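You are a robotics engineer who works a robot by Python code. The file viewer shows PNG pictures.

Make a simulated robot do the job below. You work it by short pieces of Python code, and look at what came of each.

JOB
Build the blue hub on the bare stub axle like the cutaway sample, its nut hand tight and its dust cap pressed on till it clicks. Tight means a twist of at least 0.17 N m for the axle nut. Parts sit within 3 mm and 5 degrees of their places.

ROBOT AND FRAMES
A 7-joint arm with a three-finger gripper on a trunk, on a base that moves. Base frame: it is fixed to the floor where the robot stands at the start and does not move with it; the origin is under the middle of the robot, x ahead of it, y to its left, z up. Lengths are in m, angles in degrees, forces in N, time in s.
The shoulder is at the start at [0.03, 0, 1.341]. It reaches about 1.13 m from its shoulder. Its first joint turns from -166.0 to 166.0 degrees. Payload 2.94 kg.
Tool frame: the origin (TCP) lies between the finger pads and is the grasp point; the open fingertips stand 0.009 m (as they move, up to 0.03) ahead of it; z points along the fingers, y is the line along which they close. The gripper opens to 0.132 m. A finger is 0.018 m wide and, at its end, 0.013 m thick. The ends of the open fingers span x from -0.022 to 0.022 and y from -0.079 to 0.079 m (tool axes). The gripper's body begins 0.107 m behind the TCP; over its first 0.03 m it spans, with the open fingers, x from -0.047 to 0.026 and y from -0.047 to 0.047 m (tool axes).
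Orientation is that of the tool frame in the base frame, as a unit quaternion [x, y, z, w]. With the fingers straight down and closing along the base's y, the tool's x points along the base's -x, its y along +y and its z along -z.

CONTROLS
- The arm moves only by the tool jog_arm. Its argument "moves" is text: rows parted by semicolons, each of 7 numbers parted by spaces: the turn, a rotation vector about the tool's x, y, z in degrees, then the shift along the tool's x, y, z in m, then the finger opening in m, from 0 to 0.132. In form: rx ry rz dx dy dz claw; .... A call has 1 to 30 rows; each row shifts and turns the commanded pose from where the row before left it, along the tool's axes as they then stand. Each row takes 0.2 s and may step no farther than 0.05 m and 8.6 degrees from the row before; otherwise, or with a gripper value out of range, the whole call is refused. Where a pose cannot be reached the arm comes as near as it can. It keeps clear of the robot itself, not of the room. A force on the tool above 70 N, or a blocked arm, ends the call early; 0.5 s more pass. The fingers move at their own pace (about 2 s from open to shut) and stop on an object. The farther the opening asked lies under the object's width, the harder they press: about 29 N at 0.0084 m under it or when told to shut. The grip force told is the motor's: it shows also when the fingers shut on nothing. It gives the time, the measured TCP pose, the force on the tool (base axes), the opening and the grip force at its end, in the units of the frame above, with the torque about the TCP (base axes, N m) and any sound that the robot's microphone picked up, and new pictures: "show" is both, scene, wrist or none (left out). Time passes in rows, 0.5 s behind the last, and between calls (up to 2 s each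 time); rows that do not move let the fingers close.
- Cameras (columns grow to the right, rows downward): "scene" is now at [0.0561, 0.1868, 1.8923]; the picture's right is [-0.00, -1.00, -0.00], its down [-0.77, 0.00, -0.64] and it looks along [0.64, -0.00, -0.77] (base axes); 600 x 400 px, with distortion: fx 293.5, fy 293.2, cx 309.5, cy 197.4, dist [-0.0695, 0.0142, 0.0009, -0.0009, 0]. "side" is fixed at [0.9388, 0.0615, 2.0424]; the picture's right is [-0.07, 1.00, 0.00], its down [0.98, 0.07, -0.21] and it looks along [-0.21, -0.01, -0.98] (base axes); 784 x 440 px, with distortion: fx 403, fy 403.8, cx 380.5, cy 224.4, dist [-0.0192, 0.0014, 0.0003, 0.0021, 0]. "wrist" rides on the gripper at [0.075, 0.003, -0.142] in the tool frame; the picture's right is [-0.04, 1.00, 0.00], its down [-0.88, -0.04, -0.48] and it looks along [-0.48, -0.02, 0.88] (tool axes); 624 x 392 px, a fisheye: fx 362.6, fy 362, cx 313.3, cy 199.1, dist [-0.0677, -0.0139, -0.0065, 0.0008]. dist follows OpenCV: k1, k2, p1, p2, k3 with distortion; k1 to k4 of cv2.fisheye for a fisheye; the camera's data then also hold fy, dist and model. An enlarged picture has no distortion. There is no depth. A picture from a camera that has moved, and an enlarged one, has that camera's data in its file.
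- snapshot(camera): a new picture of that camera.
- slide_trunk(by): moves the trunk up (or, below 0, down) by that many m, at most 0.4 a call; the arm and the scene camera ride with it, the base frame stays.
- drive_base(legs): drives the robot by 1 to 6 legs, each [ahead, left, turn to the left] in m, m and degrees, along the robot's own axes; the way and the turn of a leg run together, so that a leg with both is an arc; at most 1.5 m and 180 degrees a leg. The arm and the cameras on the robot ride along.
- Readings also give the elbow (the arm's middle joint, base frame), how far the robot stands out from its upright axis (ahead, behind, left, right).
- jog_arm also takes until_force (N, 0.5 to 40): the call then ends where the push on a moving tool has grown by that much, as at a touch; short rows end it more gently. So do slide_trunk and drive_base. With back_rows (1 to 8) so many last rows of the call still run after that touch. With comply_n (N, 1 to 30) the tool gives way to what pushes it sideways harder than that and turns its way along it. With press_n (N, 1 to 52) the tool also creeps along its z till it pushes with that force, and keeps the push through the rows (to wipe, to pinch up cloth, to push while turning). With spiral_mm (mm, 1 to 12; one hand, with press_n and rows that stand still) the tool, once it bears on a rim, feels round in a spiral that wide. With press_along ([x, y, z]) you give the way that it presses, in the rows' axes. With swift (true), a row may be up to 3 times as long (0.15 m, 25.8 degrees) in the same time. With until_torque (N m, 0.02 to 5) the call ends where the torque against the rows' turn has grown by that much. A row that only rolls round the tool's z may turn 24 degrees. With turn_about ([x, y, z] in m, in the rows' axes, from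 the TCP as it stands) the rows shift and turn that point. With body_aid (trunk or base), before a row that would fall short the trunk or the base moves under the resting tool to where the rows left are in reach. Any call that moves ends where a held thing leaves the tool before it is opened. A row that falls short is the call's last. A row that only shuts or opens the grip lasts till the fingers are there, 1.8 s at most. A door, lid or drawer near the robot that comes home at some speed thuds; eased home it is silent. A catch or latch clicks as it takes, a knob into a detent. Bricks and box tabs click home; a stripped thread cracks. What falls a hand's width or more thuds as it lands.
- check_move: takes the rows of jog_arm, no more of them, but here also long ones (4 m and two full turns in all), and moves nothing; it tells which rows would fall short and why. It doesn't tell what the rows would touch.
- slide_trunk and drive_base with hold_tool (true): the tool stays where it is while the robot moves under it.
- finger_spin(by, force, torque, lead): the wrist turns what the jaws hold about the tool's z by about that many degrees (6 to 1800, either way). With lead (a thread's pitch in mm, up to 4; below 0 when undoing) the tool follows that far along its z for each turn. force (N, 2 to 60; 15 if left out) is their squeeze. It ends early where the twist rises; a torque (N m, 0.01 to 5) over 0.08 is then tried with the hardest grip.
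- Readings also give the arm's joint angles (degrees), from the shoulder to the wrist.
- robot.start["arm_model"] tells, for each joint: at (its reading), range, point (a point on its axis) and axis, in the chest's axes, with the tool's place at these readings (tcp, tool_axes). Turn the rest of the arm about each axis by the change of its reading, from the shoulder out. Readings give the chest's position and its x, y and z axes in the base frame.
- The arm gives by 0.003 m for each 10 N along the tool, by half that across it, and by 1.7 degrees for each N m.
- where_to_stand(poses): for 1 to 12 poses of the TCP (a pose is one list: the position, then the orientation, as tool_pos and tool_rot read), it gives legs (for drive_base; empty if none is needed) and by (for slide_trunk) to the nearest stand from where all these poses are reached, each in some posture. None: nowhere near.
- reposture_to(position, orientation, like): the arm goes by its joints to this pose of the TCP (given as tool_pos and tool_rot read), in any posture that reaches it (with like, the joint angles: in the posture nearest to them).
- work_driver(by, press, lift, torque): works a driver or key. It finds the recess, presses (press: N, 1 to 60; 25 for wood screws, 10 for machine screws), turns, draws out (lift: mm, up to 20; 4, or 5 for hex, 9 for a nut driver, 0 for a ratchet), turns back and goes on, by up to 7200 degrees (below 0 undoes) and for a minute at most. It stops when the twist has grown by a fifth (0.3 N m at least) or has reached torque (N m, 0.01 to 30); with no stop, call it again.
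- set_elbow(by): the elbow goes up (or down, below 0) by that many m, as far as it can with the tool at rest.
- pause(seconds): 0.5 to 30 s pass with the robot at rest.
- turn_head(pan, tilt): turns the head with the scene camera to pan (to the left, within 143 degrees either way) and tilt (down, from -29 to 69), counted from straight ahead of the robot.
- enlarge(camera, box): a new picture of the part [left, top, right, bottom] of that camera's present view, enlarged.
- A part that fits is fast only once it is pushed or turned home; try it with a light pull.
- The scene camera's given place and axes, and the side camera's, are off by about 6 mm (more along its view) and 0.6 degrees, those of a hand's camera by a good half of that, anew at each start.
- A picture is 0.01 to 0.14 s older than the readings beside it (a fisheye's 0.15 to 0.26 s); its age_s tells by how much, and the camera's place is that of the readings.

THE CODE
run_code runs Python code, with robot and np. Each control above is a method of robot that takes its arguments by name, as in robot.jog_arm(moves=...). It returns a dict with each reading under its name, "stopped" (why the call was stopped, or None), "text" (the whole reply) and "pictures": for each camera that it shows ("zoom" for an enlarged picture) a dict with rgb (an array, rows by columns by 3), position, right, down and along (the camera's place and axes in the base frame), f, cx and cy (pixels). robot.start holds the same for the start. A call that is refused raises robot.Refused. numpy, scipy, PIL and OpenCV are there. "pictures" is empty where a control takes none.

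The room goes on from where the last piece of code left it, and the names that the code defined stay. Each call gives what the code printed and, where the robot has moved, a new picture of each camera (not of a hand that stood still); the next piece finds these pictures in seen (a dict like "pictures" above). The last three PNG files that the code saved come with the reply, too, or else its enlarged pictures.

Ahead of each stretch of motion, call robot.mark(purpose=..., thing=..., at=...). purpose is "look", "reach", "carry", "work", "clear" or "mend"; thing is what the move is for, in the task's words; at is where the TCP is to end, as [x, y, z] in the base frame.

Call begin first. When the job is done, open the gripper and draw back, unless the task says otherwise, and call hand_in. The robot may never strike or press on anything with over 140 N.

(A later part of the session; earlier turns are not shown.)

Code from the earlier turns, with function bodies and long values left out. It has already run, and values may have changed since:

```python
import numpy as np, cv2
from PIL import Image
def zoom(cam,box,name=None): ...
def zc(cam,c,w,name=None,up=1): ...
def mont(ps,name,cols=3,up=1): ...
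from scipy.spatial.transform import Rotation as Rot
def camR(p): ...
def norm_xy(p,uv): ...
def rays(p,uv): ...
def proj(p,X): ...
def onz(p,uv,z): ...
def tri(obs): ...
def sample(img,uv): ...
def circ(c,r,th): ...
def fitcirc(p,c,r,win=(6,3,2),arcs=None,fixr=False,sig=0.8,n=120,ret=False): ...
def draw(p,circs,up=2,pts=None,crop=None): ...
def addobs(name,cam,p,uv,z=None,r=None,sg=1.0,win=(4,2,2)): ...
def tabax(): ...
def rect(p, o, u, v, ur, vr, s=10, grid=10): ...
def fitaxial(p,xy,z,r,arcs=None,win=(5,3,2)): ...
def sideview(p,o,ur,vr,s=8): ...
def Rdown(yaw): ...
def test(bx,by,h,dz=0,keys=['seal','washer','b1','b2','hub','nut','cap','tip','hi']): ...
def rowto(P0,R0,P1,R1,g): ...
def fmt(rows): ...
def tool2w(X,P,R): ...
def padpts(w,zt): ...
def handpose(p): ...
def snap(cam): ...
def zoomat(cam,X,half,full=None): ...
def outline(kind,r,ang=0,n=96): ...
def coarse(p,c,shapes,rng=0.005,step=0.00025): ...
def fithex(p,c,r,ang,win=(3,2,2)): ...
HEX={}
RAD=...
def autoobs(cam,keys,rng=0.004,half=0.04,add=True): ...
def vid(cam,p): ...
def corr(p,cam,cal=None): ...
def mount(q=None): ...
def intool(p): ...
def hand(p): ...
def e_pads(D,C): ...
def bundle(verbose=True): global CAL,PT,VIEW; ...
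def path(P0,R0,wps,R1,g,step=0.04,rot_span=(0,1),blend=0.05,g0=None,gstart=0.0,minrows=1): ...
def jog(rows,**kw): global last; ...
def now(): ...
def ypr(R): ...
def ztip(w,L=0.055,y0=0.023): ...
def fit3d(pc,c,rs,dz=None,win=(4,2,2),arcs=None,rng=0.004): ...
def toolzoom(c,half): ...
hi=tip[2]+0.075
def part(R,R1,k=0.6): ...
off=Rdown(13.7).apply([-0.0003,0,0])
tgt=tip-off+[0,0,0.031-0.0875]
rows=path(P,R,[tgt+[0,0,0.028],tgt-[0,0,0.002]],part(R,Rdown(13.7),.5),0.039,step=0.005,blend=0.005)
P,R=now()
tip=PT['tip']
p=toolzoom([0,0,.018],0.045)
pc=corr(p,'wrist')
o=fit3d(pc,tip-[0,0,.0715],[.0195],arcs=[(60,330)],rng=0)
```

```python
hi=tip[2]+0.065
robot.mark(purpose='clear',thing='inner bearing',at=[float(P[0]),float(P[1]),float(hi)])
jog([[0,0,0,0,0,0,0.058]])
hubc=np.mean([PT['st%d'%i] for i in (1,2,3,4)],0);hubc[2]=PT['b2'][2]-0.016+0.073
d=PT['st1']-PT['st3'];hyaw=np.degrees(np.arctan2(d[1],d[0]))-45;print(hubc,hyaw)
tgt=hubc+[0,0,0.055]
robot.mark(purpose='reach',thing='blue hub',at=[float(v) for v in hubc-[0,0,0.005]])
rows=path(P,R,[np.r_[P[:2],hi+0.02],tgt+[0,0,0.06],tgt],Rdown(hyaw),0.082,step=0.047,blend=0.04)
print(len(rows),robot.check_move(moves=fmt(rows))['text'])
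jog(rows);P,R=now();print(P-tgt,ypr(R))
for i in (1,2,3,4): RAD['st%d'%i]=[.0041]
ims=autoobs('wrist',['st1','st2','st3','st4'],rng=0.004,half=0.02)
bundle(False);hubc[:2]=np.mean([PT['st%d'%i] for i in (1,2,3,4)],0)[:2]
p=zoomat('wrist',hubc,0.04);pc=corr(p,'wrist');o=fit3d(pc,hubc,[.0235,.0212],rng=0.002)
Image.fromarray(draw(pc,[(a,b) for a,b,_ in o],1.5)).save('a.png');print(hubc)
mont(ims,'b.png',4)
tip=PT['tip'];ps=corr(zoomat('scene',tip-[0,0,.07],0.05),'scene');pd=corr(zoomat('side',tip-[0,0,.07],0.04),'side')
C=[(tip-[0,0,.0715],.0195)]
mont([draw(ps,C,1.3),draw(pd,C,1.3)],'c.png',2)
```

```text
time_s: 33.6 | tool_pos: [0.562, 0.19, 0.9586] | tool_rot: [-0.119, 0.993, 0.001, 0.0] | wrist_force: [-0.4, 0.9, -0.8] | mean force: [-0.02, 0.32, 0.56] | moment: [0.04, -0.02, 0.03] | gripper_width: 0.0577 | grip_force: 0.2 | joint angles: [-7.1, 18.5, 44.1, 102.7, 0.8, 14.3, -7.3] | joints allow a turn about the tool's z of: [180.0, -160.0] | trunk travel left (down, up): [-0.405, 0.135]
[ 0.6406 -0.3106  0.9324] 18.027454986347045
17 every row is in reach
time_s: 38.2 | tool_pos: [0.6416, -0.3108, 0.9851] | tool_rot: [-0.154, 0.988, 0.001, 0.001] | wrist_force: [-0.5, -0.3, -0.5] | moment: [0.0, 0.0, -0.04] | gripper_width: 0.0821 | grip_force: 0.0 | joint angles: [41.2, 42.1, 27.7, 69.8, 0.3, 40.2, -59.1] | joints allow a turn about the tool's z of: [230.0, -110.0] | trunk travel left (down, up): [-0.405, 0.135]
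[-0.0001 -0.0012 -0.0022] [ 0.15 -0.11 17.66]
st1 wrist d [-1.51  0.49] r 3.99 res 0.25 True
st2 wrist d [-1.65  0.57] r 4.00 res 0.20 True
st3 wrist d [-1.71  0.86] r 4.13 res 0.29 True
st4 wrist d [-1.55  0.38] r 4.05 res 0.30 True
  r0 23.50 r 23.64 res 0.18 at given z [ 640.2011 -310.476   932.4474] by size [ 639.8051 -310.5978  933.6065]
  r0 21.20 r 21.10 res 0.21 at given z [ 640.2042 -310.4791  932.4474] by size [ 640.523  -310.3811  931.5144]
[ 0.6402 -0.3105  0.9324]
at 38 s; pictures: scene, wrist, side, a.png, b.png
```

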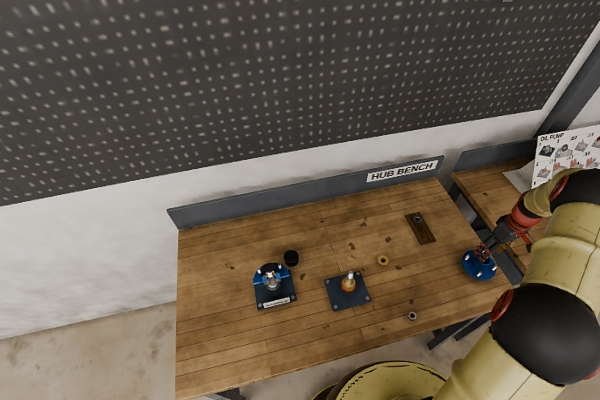

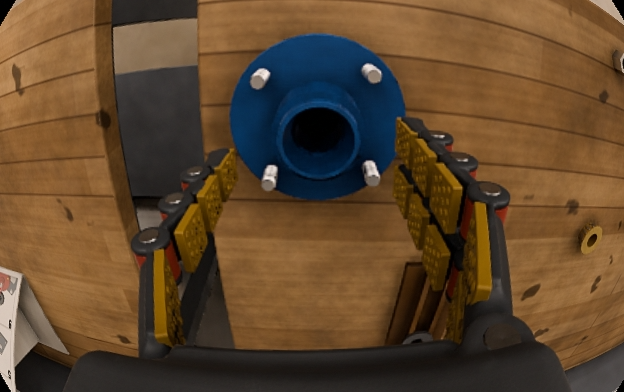

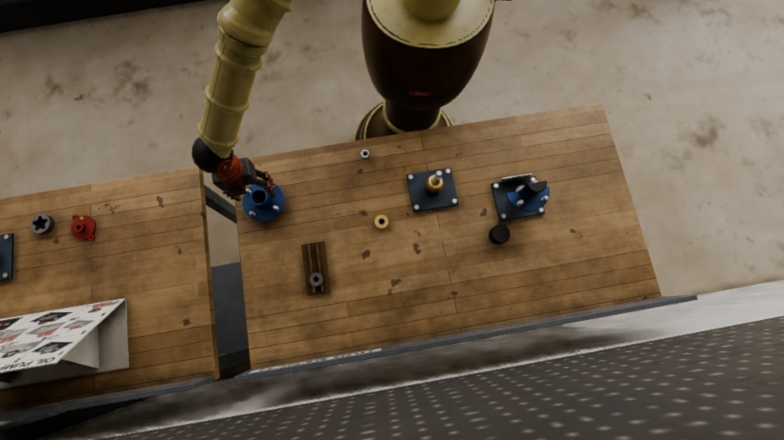

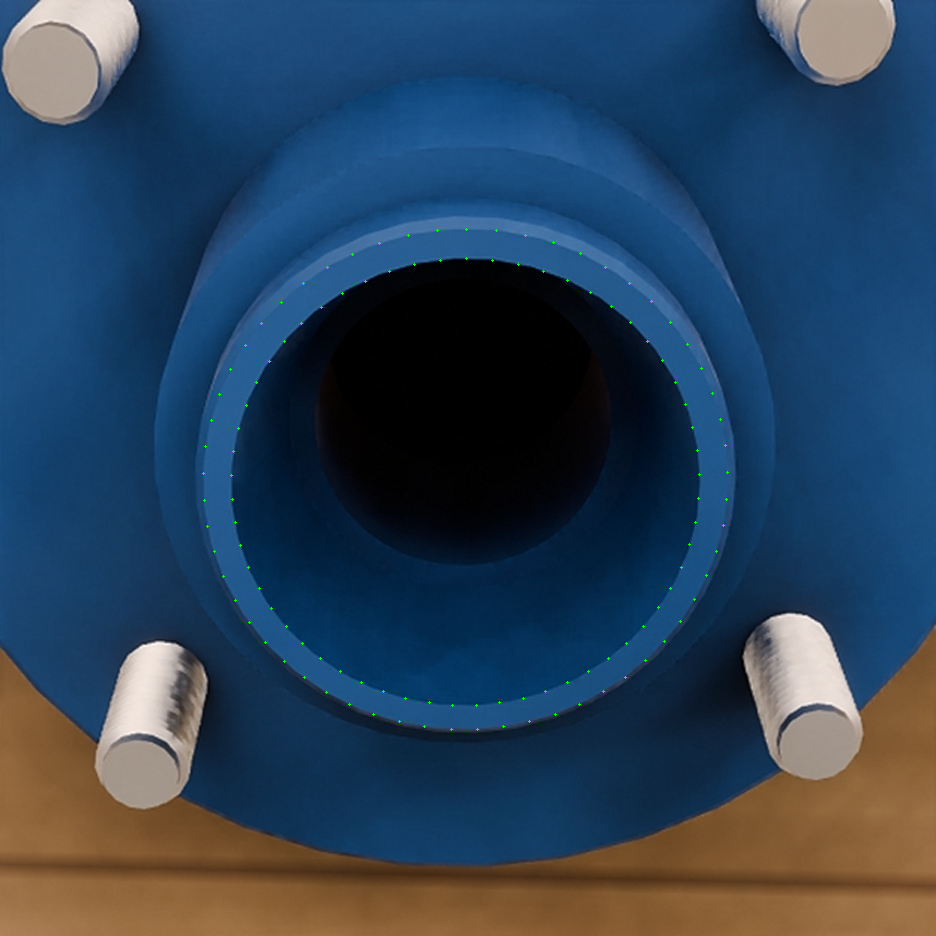

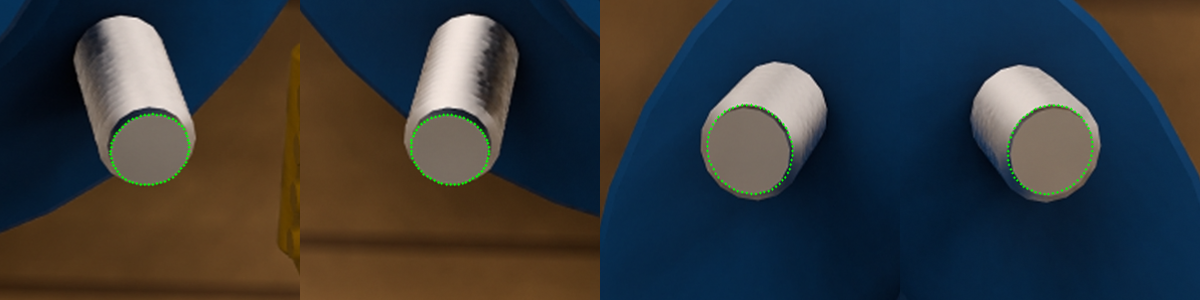

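```python
mont([draw(ps,C,1),draw(pd,C,1)],'c.png',2)
RAD['hub']=[.02364,.0211]
P,R=now();tgt=hubc+[0,0,-0.006]
rows=path(P,R,[tgt],part(R,Rdown(hyaw),.7),0.072,step=0.022)
rows=np.vstack([rows,[0,0,0,0,0,0,0.072],[0,0,0,0,0,0,0.046]])
jog(rows);P,R=now();print(P-tgt,ypr(R))
p=toolzoom([0,0,-.006],0.04);o=fit3d(intool(p),[0,0,-.006],RAD['hub'])
Image.fromarray(draw(intool(p),[(a,b) for a,b,_ in o],1.5)).save('a.png')
```

```text
time_s: 40.5 | tool_pos: [0.6382, -0.3115, 0.9267] | tool_rot: [-0.16, 0.987, 0.002, -0.001] | wrist_force: [0.3, -1.9, 0.6] | mean force: [0.29, -0.97, 0.12] | moment: [-0.18, -0.13, 0.03] | gripper_width: 0.0578 | grip_force: 28.5 | joint angles: [41.2, 47.3, 28.9, 67.2, 0.3, 36.5, -59.6] | joints allow a turn about the tool's z of: [230.0, -110.0] | trunk travel left (down, up): [-0.405, 0.135]
[-0.0016 -0.0007  0.0015] [ 0.27 -0.06 18.22]
  r0 23.64 r 23.53 res 0.29 at given z [-1.1708  0.2884 -6.    ] by size [-1.5     0.2749 -5.3681]
  r0 21.10 r 20.96 res 0.24 at given z [-1.0894  0.2702 -6.    ] by size [-1.5906  0.2495 -5.0371]
at 41 s; pictures: scene, wrist, side, c.png, a.png
```

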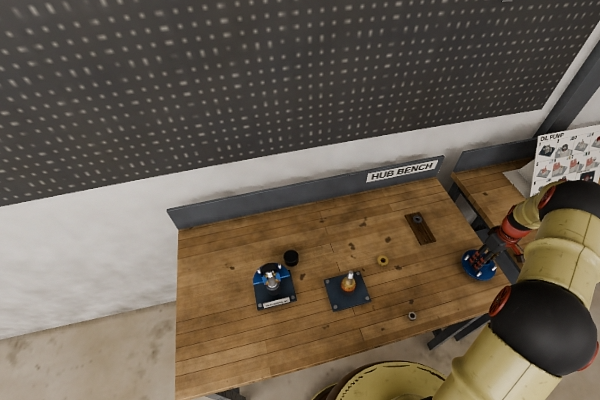

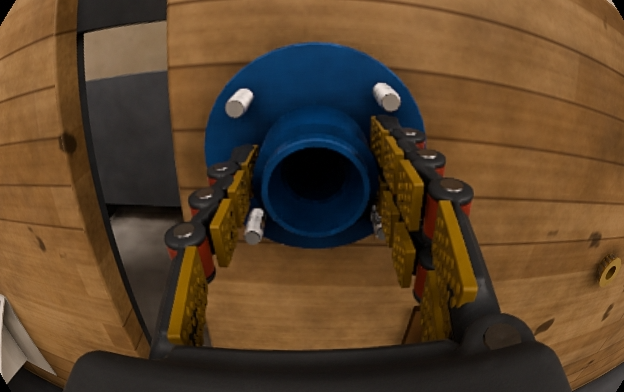

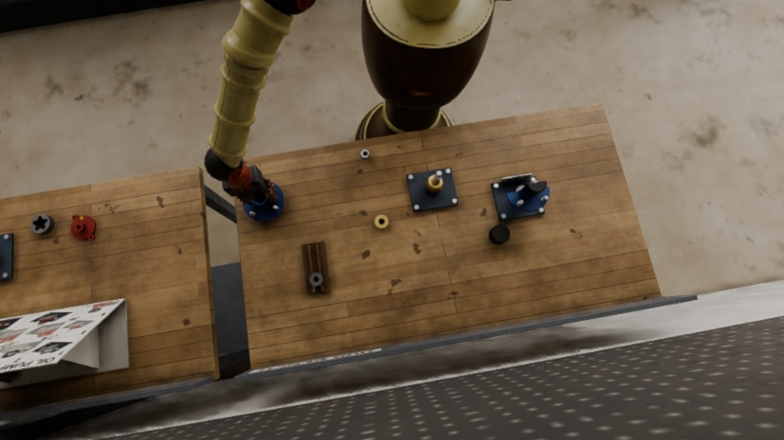

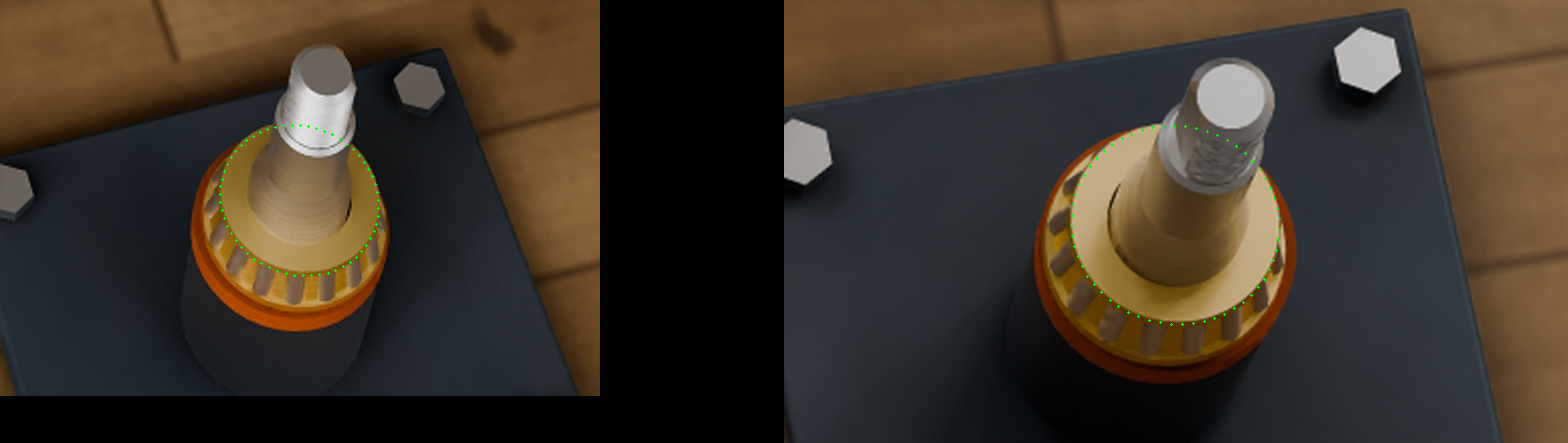

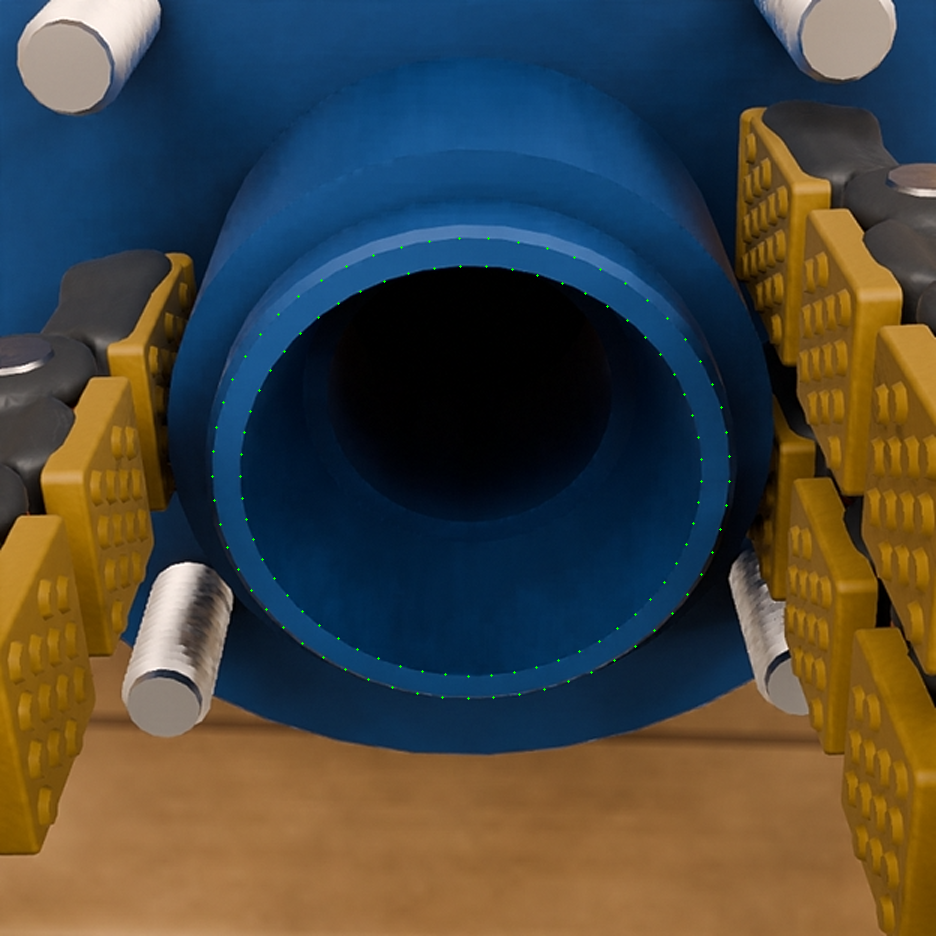

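```python
tip=PT['tip'];off=Rdown(13.7).apply([-0.0015,0.0003,0]);tgt=tip-off+[0,0,0.068+0.012]
robot.mark(purpose='carry',thing='blue hub',at=[float(v) for v in tip+[0,0,-0.026]])
hi=tip[2]+0.112
rows=path(P,R,[np.r_[P[:2],P[2]+0.10],np.r_[tip[:2]+(P[:2]-tip[:2])*0.45,hi],np.r_[tgt[:2],hi],tgt],Rdown(13.7),0.046,step=0.04,blend=0.06)
print(len(rows),robot.check_move(moves=fmt(rows))['text'])
jog(rows);P,R=now();print(P-tgt,ypr(R))
ims=autoobs('wrist',['boltNR','boltNL','sNR','sNL','b2','washer','nut'],rng=0.004,half=0.03)
p=toolzoom([0,0,-.006],0.04);o=fit3d(intool(p),[-.0015,0,-.005],RAD['hub'])
bundle(False);P,R=now();tip=PT['tip'];print(P-tip,ypr(R))
Image.fromarray(draw(intool(p),[(a,b) for a,b,_ in o],1.5)).save('a.png');mont(ims,'b.png',4)
```

```text
18 every row is in reach
time_s: 45.3 | tool_pos: [0.5624, 0.1924, 1.089] | tool_rot: [-0.12, 0.993, -0.004, 0.0] | wrist_force: [-0.8, -0.5, -11.4] | moment: [-0.01, 0.03, 0.01] | gripper_width: 0.0578 | grip_force: 29.1 | joint angles: [-7.9, 3.9, 38.3, 108.8, -1.0, 28.7, -4.9] | joints allow a turn about the tool's z of: [170.0, -160.0] | trunk travel left (down, up): [-0.405, 0.135]
[ 0.0004  0.0035 -0.004 ] [-0.41  0.09 13.77]
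boltNR wrist d [-1.27  0.53] r 6.14 res 0.09 True
boltNL wrist d [-1.3   0.83] r 6.14 res 0.10 True
sNR wrist d [-1.13  1.42] r 6.15 res 0.16 True
sNL wrist d [-1.34  1.75] r 6.13 res 0.15 True
b2 wrist d [-0.94  0.29] r 20.32 res 0.21 True
washer wrist d [-0.94  0.09] r 19.01 res 0.16 True
nut out
  r0 23.64 r 23.73 res 0.33 at given z [-1.6326  0.3139 -5.    ] by size [-1.3589  0.3249 -5.5257]
  r0 21.10 r 21.13 res 0.22 at given z [-1.546   0.2961 -5.    ] by size [-1.4453  0.3002 -5.1937]
[0.0003 0.0022 0.0752] [-0.44  0.08 13.78]
at 45 s; pictures: scene, wrist, side, a.png, b.png
```

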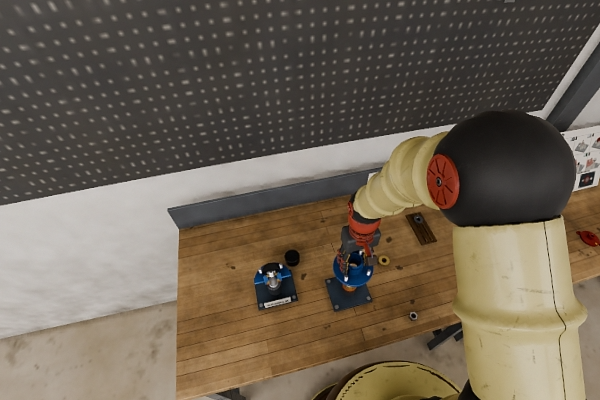

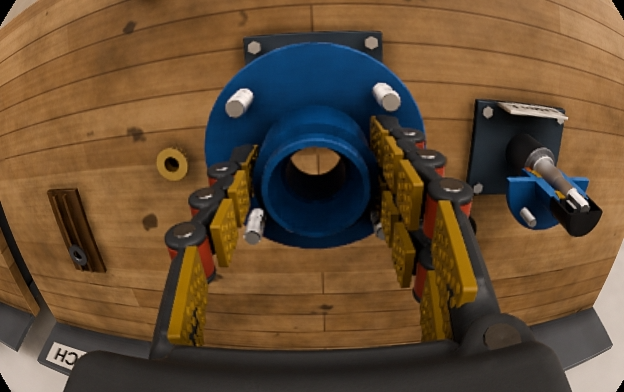

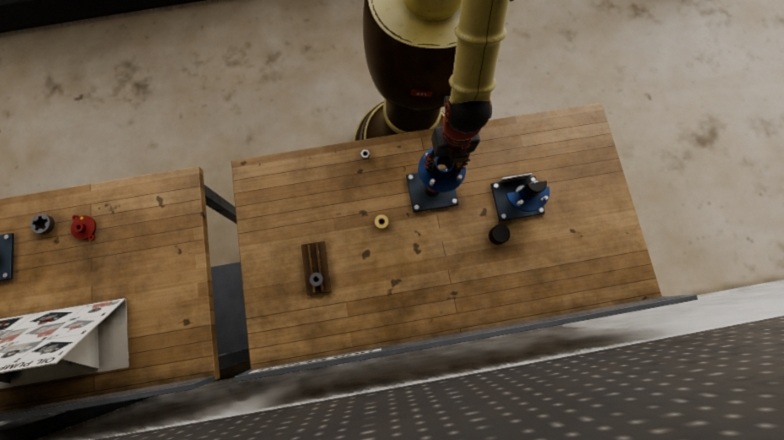

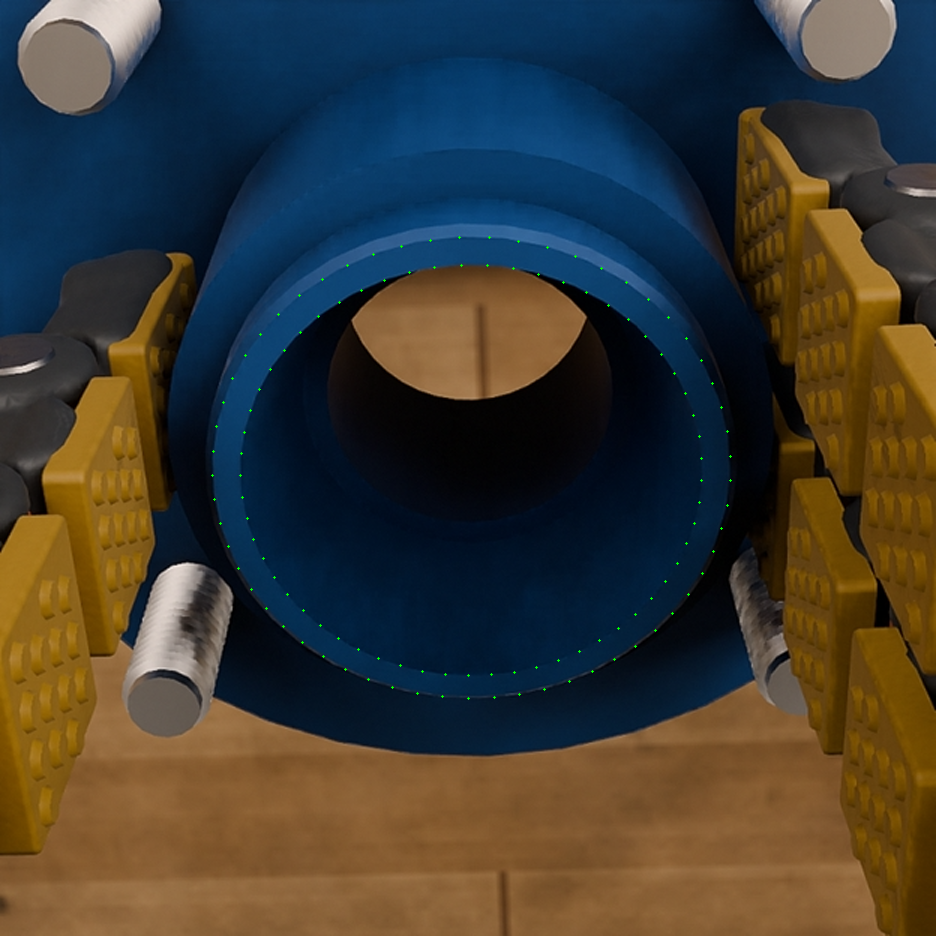

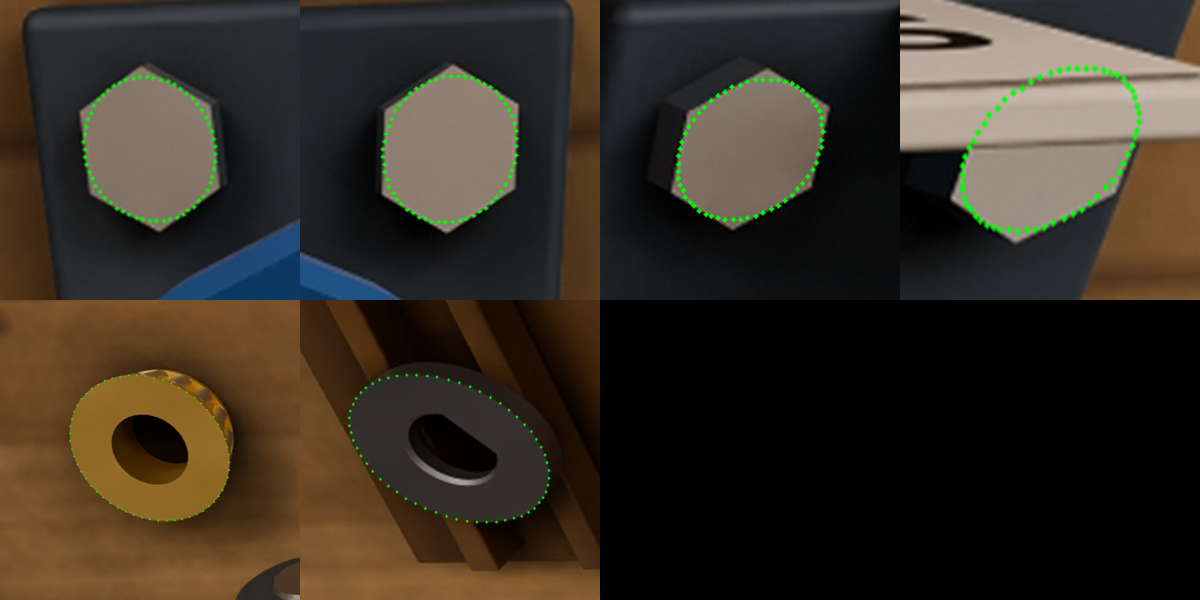

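```python
Rh=Rot.from_euler('z',13.7-18.22,degrees=True)*Rot.from_euler('xyz',[.27,-.06,18.22],degrees=True)*Rot.from_quat([0,1,0,0])
rows=path(P,R,[tip-off+[0,0,0.05],tip-off+[0,0,-0.004]],part(R,Rh,.7),0.046,step=0.02,blend=0.008)
jog(rows)
ims=autoobs('wrist',['tip','boltNR','boltNL','sNR','b2'],rng=0.004,half=0.025)
bundle(False);P,R=now();tip=PT['tip'];print(P-tip+off,ypr(R))
tgt=tip-off+[0,0,-0.0262]
rows=path(P,R,[tgt+[0,0,0.013],tgt-[0,0,0.006]],part(R,Rh,.6),0.046,step=0.004,blend=0.005)
jog(rows,until_force=17,comply_n=4)
ims=autoobs('wrist',['tip','boltNR','boltNL','sNR','b2'],rng=0.004,half=0.025)
bundle(False);P,R=now();tip=PT['tip'];print(P-tip+off,ypr(R))
p=toolzoom([0,0,-.006],0.045);pc=corr(p,'wrist')
o=fit3d(pc,tip-[0,0,.021],RAD['hub'],rng=0.002);print(o[0][2]-tip,o[1][2]-tip)
Image.fromarray(draw(pc,[(tip-[0,0,.021],.0211)],1.5)).save('a.png');mont(ims,'b.png',3)
```

```text
time_s: 47.0 | tool_pos: [0.5619, 0.1893, 1.009] | tool_rot: [-0.121, 0.993, 0.0, -0.001] | wrist_force: [0.1, -0.3, -13.3] | moment: [-0.04, 0.04, 0.03] | gripper_width: 0.0578 | grip_force: 29.1 | joint angles: [-7.2, 11.6, 43.3, 105.3, -0.1, 19.7, -6.4] | joints allow a turn about the tool's z of: [180.0, -160.0] | trunk travel left (down, up): [-0.405, 0.135]
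tip wrist d [-0.78  0.31] r 5.99 res 0.25 True
boltNR wrist d [-0.92  0.15] r 6.13 res 0.12 True
boltNL wrist d [-0.88  0.3 ] r 6.13 res 0.10 True
sNR wrist d [-0.74  0.43] r 6.13 res 0.09 True
b2 wrist d [-0.71 -0.14] r 20.33 res 0.17 True
[-0.0003 -0.0006 -0.0045] [-0.06  0.07 13.76]
time_s: 49.4 | tool_pos: [0.5611, 0.1897, 0.988] | tool_rot: [-0.12, 0.993, 0.003, 0.002] | wrist_force: [-0.9, 0.5, -9.1] | moment: [-0.02, 0.01, 0.03] | gripper_width: 0.0578 | grip_force: 29.2 | joint angles: [-7.1, 13.7, 44.5, 104.1, 1.1, 17.2, -7.7] | joints allow a turn about the tool's z of: [180.0, -160.0] | trunk travel left (down, up): [-0.405, 0.135] | stopped in row 9: the force on the tool changed by as much as was asked; the commanded pose now lies on the row's line, as far along as the tool got
tip wrist d [1.58 0.21] r 5.97 res 0.23 True
boltNR wrist d [1.32 0.1 ] r 6.13 res 0.09 True
boltNL wrist d [1.39 0.34] r 6.13 res 0.09 True
sNR wrist d [1.66 0.6 ] r 6.14 res 0.14 True
b2 wrist d [ 1.51 -0.24] r 20.33 res 0.19 True
[-0.0007  0.0002 -0.0253] [ 0.25 -0.27 13.75]
  r0 23.64 r 23.87 res 0.25 at given z [562.8432 191.1465 993.5772] by size [562.1557 191.0013 994.906 ]
  r0 21.10 r 21.20 res 0.12 at given z [562.6989 191.1263 993.5772] by size [562.3684 191.0565 994.2174]
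[-0.0007  0.0002 -0.0197] [-0.0005  0.0002 -0.0204]
at 49 s; pictures: scene, wrist, side, a.png, b.png
```

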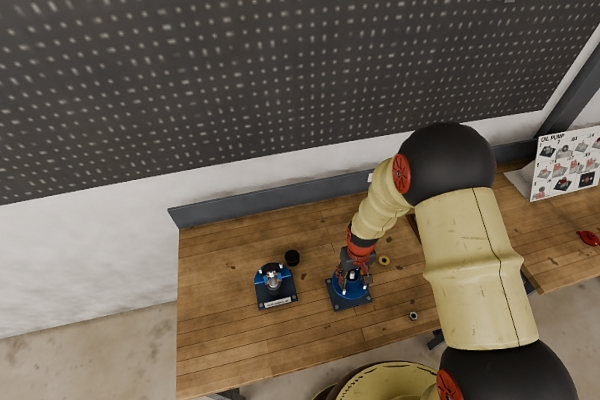

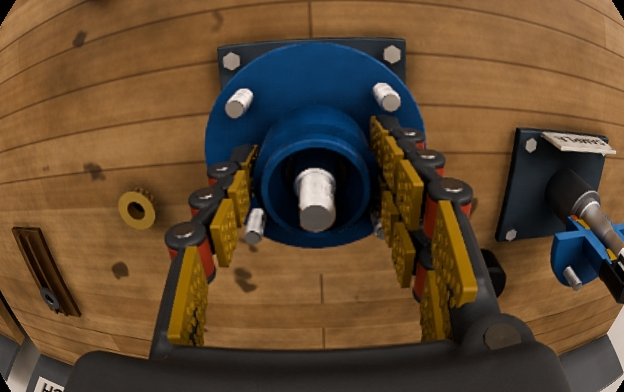

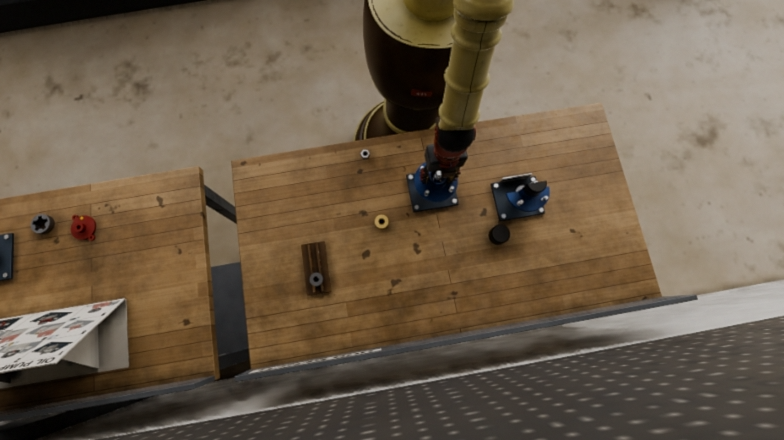

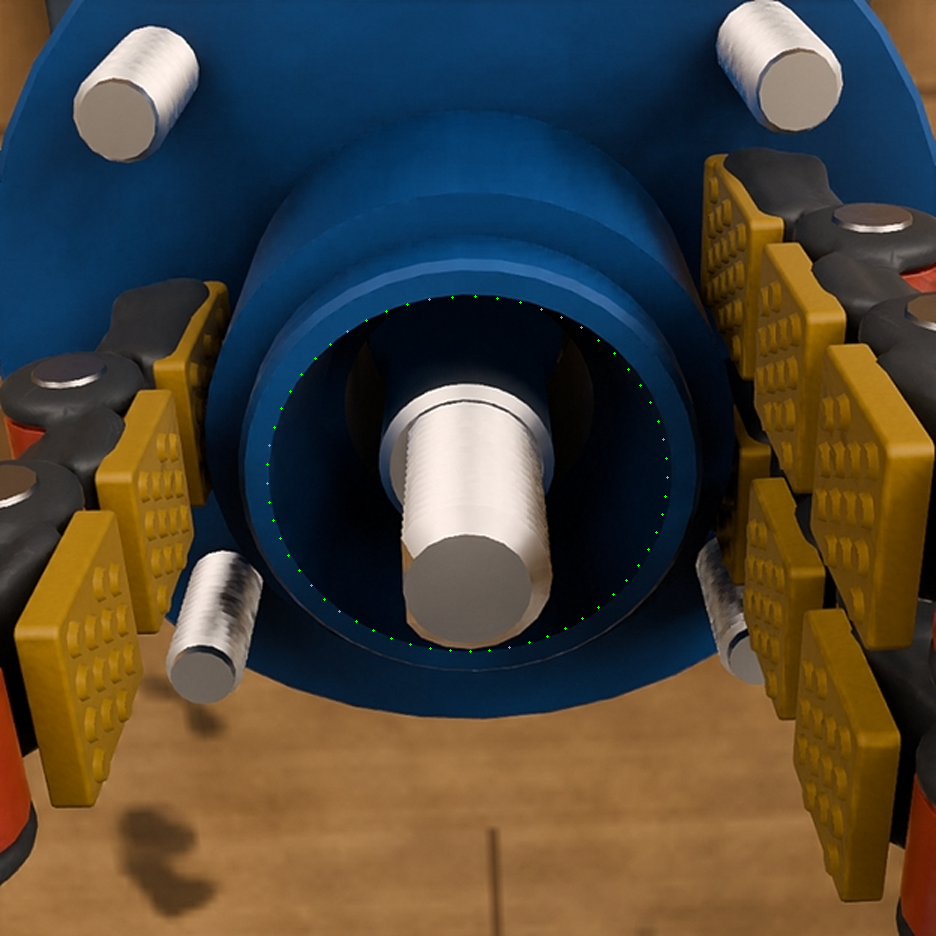

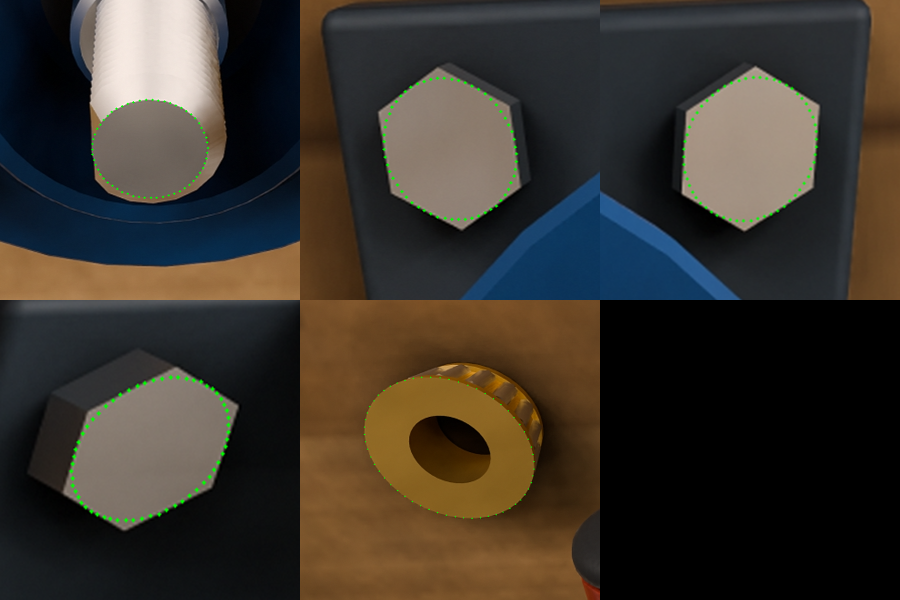

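```python
hi=tip[2]+0.06
robot.mark(purpose='clear',thing='blue hub',at=[float(P[0]),float(P[1]),float(hi)])
jog([[0,0,0,0,0,0.0025,0.046],[0,0,0,0,0,0,0.072]])
ims=autoobs('wrist',['tip','boltNR','boltNL','sNR','b2'],rng=0.004,half=0.025)
bundle(False);P,R=now();tip=PT['tip']
p=toolzoom([0,0,-.006],0.045);pc=corr(p,'wrist')
o=fit3d(pc,tip-[0,0,.021],RAD['hub'],rng=0.002);print(o[0][2]-tip,o[1][2]-tip)
assert abs((o[1][2]-tip)[2]+0.021)<0.002
tgt=PT['b2']+[0,0,0.06]
robot.mark(purpose='reach',thing='outer bearing',at=[float(v) for v in PT['b2']+[0,0,0.025]])
rows=path(P,R,[np.r_[P[:2],hi+0.01],np.r_[tgt[:2],hi-0.02],tgt],Rdown(13.7),0.058,step=0.035,blend=0.035,g0=0.072,gstart=0.25)
print(len(rows),robot.check_move(moves=fmt(rows))['text'])
jog(rows);P,R=now();print(P-tgt,ypr(R))
ims=autoobs('wrist',['b2','washer','boltFR'],rng=0.005,half=0.03)
bundle(False);P,R=now();print(P-PT['b2'])
p=zoomat('wrist',PT['b2'],0.04);o=fit3d(corr(p,'wrist'),PT['b2'],[.02033,.0097])
Image.fromarray(draw(corr(p,'wrist'),[(a,b) for a,b,_ in o],1.5)).save('a.png');mont(ims,'b.png',3)
```

```text
time_s: 50.6 | tool_pos: [0.5602, 0.1893, 0.9851] | tool_rot: [-0.12, 0.993, 0.002, 0.002] | wrist_force: [1.4, 0.4, 0.9] | moment: [0.0, -0.03, -0.02] | gripper_width: 0.072 | grip_force: 0.0 | joint angles: [-7.1, 14.2, 44.7, 103.8, 0.9, 17.0, -7.4] | joints allow a turn about the tool's z of: [180.0, -160.0] | trunk travel left (down, up): [-0.405, 0.135]
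tip wrist d [-0.44  0.56] r 5.95 res 0.19 True
boltNR wrist d [-0.38  0.73] r 6.12 res 0.09 True
boltNL wrist d [-0.21  0.75] r 6.11 res 0.12 True
sNR wrist d [0.04 0.8 ] r 6.13 res 0.14 True
b2 wrist d [-0.48  0.48] r 20.30 res 0.17 True
  r0 23.64 r 23.88 res 0.31 at given z [562.9711 191.2145 993.5492] by size [562.255  191.0638 994.919 ]
  r0 21.10 r 21.22 res 0.14 at given z [562.8325 191.169  993.5492] by size [562.4353 191.0855 994.3105]
[-0.0005  0.0002 -0.0196] [-0.0004  0.0002 -0.0202]
13 every row is in reach
time_s: 54.1 | tool_pos: [0.6758, 0.0458, 0.9338] | tool_rot: [-0.12, 0.993, 0.002, 0.002] | wrist_force: [0.0, 0.2, -0.8] | moment: [-0.01, 0.01, 0.02] | gripper_width: 0.058 | grip_force: 0.1 | joint angles: [9.3, 31.4, 39.4, 85.1, 0.8, 23.7, -23.8] | joints allow a turn about the tool's z of: [190.0, -150.0] | trunk travel left (down, up): [-0.405, 0.135]
[0.0018 0.0026 0.0002] [ 0.22 -0.28 13.69]
b2 wrist d [0.43 1.5 ] r 20.30 res 0.21 True
washer wrist d [-0.03  1.33] r 19.00 res 0.14 True
boltFR wrist d [0.52 1.55] r 6.12 res 0.11 True
[0.0014 0.0012 0.0601]
  r0 20.33 r 20.29 res 0.17 at given z [674.4281  44.8873 875.616 ] by size [674.5477  44.9103 875.2623]
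  r0 9.70 r 9.74 res 0.13 at given z [674.4385  44.8901 875.616 ] by size [674.1751  44.8394 876.395 ]
at 54 s; pictures: scene, wrist, side, a.png, b.png
```

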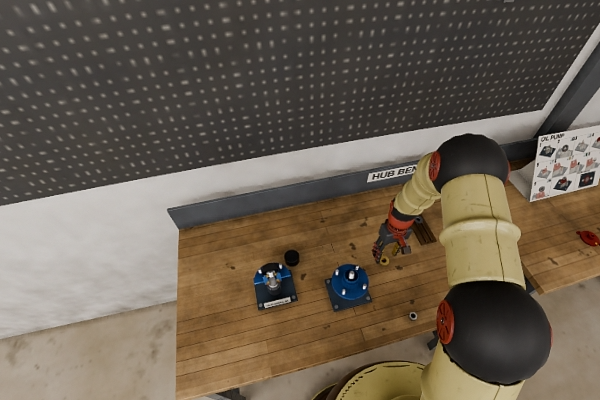

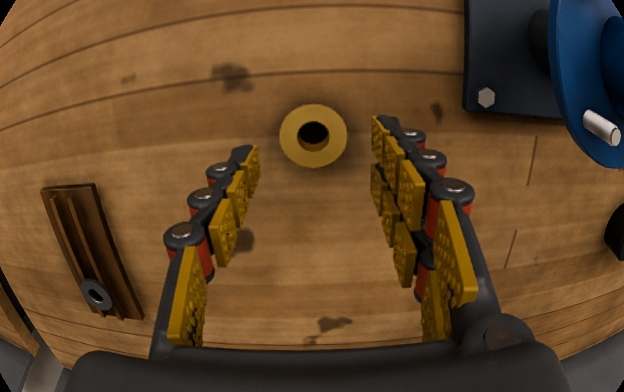

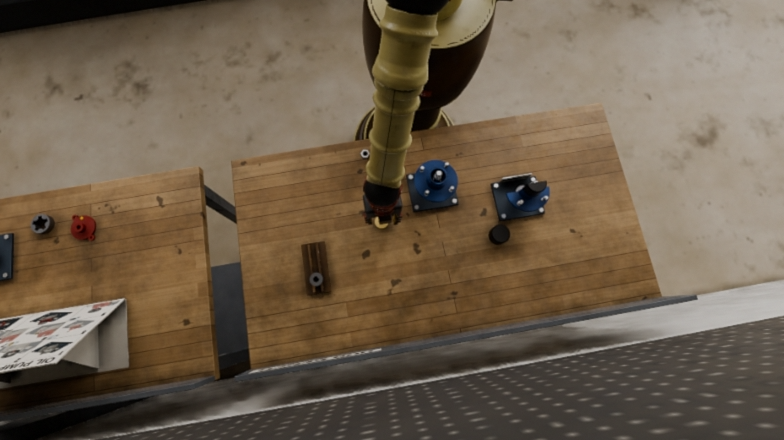

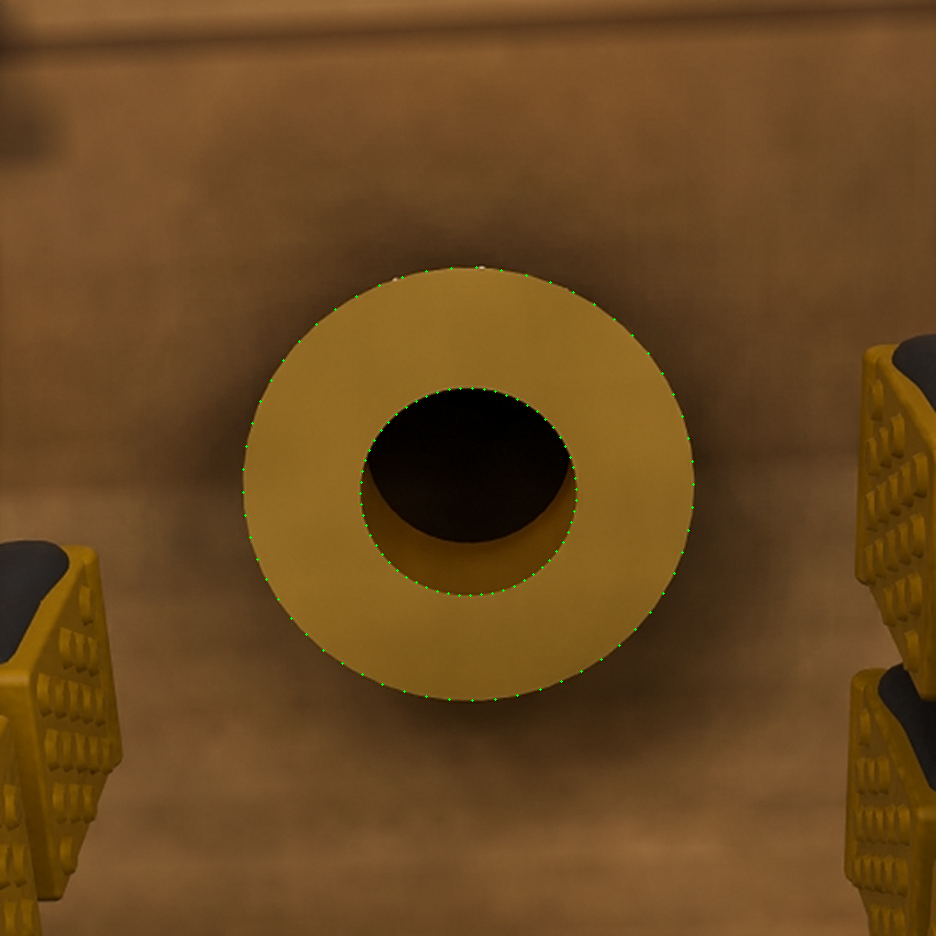

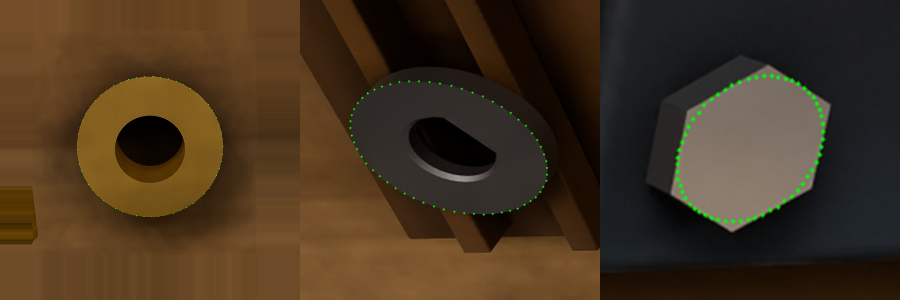

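```python
RAD['b2']=[.0203,.00974]
tgt=PT['b2']+[0,0,0.024]
rows=path(P,R,[tgt],part(R,Rdown(13.7),.7),0.052,step=0.018)
rows=np.vstack([rows,[0,0,0,0,0,0,0.052],[0,0,0,0,0,0,0.034]])
jog(rows);P,R=now();print(P-tgt,ypr(R));R_b2=R
p=toolzoom([0,0,.024],0.04);o=fit3d(intool(p),[0,0,.024],RAD['b2'])
Image.fromarray(draw(intool(p),[(a,b) for a,b,_ in o],1.5)).save('a.png')
```

```text
time_s: 56.5 | tool_pos: [0.6731, 0.0438, 0.8987] | tool_rot: [-0.12, 0.993, -0.001, -0.002] | wrist_force: [0.4, -0.7, 1.3] | mean force: [-0.25, -0.01, 0.04] | moment: [0.0, 0.0, 0.0] | gripper_width: 0.04 | grip_force: 17.0 | joint angles: [9.4, 35.3, 40.3, 82.7, -0.6, 21.5, -22.6] | joints allow a turn about the tool's z of: [190.0, -150.0] | trunk travel left (down, up): [-0.405, 0.135]
[-0.0013 -0.0014  0.0016] [-0.27  0.17 13.75]
  r0 20.30 r 20.20 res 0.20 at given z [-1.279   0.1698 24.    ] by size [-1.6332  0.1551 24.825 ]
  r0 9.74 r 9.68 res 0.12 at given z [-1.2943  0.1541 24.    ] by size [-1.7206  0.1363 24.9927]
at 57 s; pictures: scene, wrist, side, a.png
```

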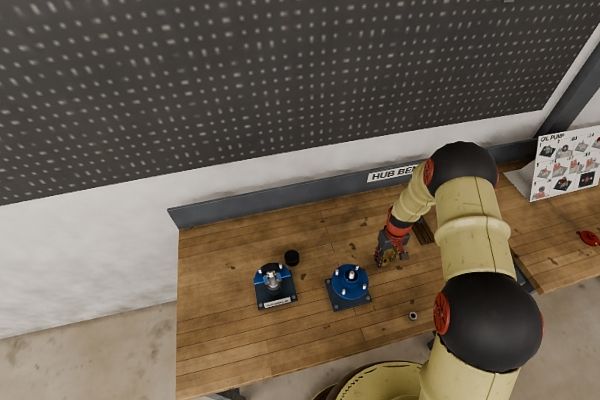

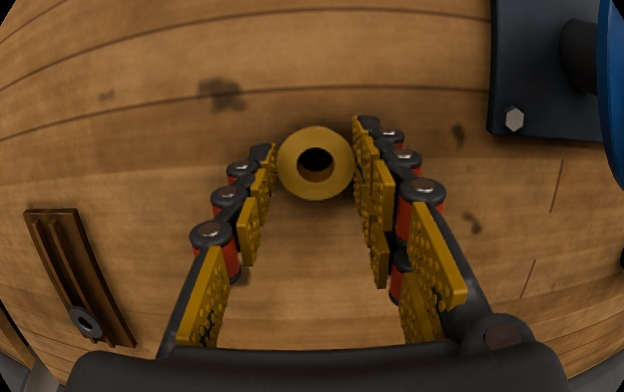

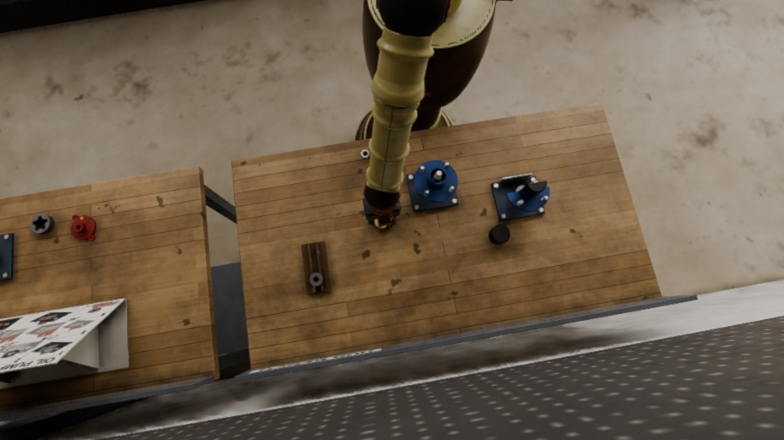

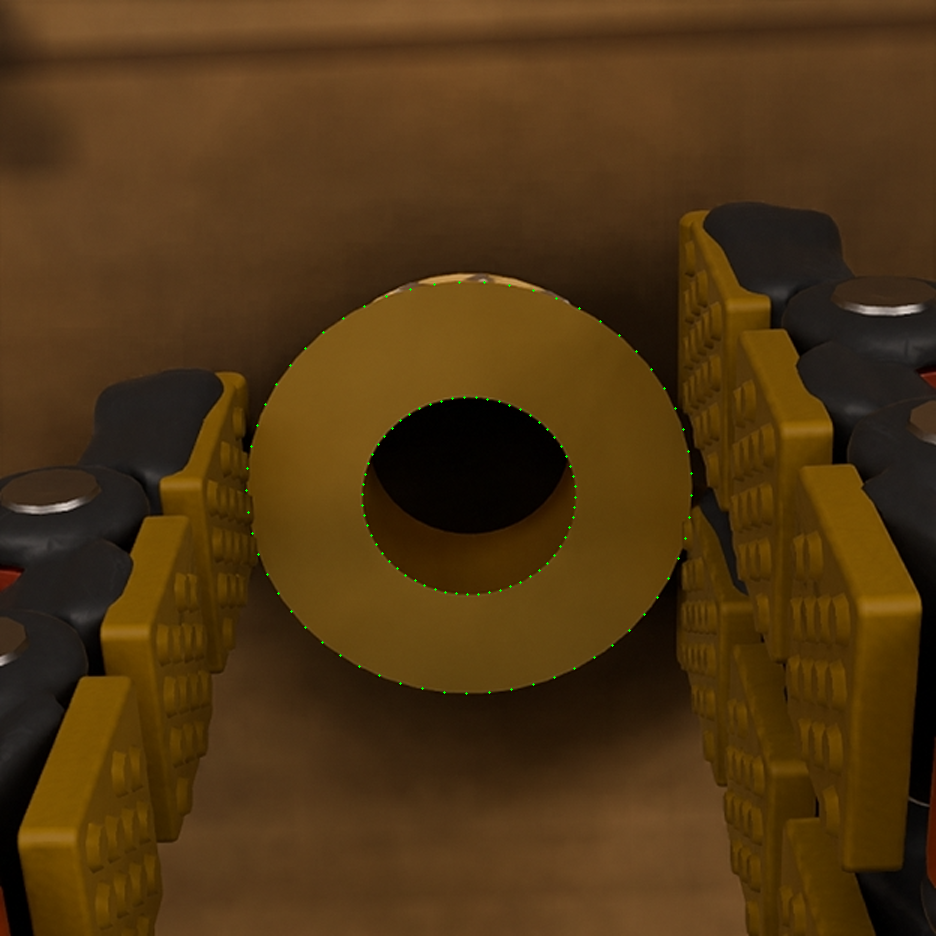

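```python
tip=PT['tip'];off=Rdown(13.7).apply([-0.0017,0.00015,0]);tgt=tip-off+[0,0,0.041+0.006]
robot.mark(purpose='carry',thing='outer bearing',at=[float(v) for v in tip+[0,0,0.010]])
hi=tip[2]+0.080
rows=path(P,R,[np.r_[P[:2],hi],np.r_[tgt[:2],hi],tgt],Rdown(13.7),0.034,step=0.036,blend=0.06)
print(len(rows),robot.check_move(moves=fmt(rows))['text'])
jog(rows);P,R=now();print(P-tgt,ypr(R))
ims=autoobs('wrist',['boltNR','boltNL','sNR','washer'],rng=0.004,half=0.03)
p=toolzoom([0,0,.025],0.04);o=fit3d(intool(p),[-.0017,0,.025],RAD['b2'])
bundle(False);P,R=now();tip=PT['tip'];print(P+R.apply(o[0][2]+[0,0,.016])-tip,ypr(R))
Image.fromarray(draw(corr(p,'wrist'),[(tip,.006)],1.5)).save('a.png');mont(ims,'b.png',4)
```

```text
13 every row is in reach
time_s: 60.3 | tool_pos: [0.561, 0.1895, 1.0597] | tool_rot: [-0.119, 0.993, 0.001, 0.001] | wrist_force: [-0.3, -0.7, -0.3] | moment: [0.02, 0.03, -0.03] | gripper_width: 0.04 | grip_force: 17.0 | joint angles: [-7.0, 6.0, 40.9, 107.6, 0.4, 25.3, -7.0] | joints allow a turn about the tool's z of: [180.0, -160.0] | trunk travel left (down, up): [-0.405, 0.135]
[-0.0002 -0.0012  0.0001] [ 0.16 -0.26 13.79]
boltNR wrist d [ 0.89 -0.56] r 6.12 res 0.10 True
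boltNL wrist d [ 0.78 -0.63] r 6.12 res 0.09 True
sNR wrist d [ 0.61 -0.48] r 6.13 res 0.13 True
washer wrist d [ 1.65 -0.71] r 19.04 res 0.15 True
  r0 20.30 r 20.33 res 0.13 at given z [-1.7089  0.1447 25.    ] by size [-1.6063  0.1489 24.7609]
  r0 9.74 r 9.76 res 0.15 at given z [-1.7313  0.1535 25.    ] by size [-1.6052  0.1587 24.7065]
[-0.0009 -0.0006  0.0061] [ 0.18 -0.25 13.75]
at 60 s; pictures: scene, wrist, side, a.png, b.png
```

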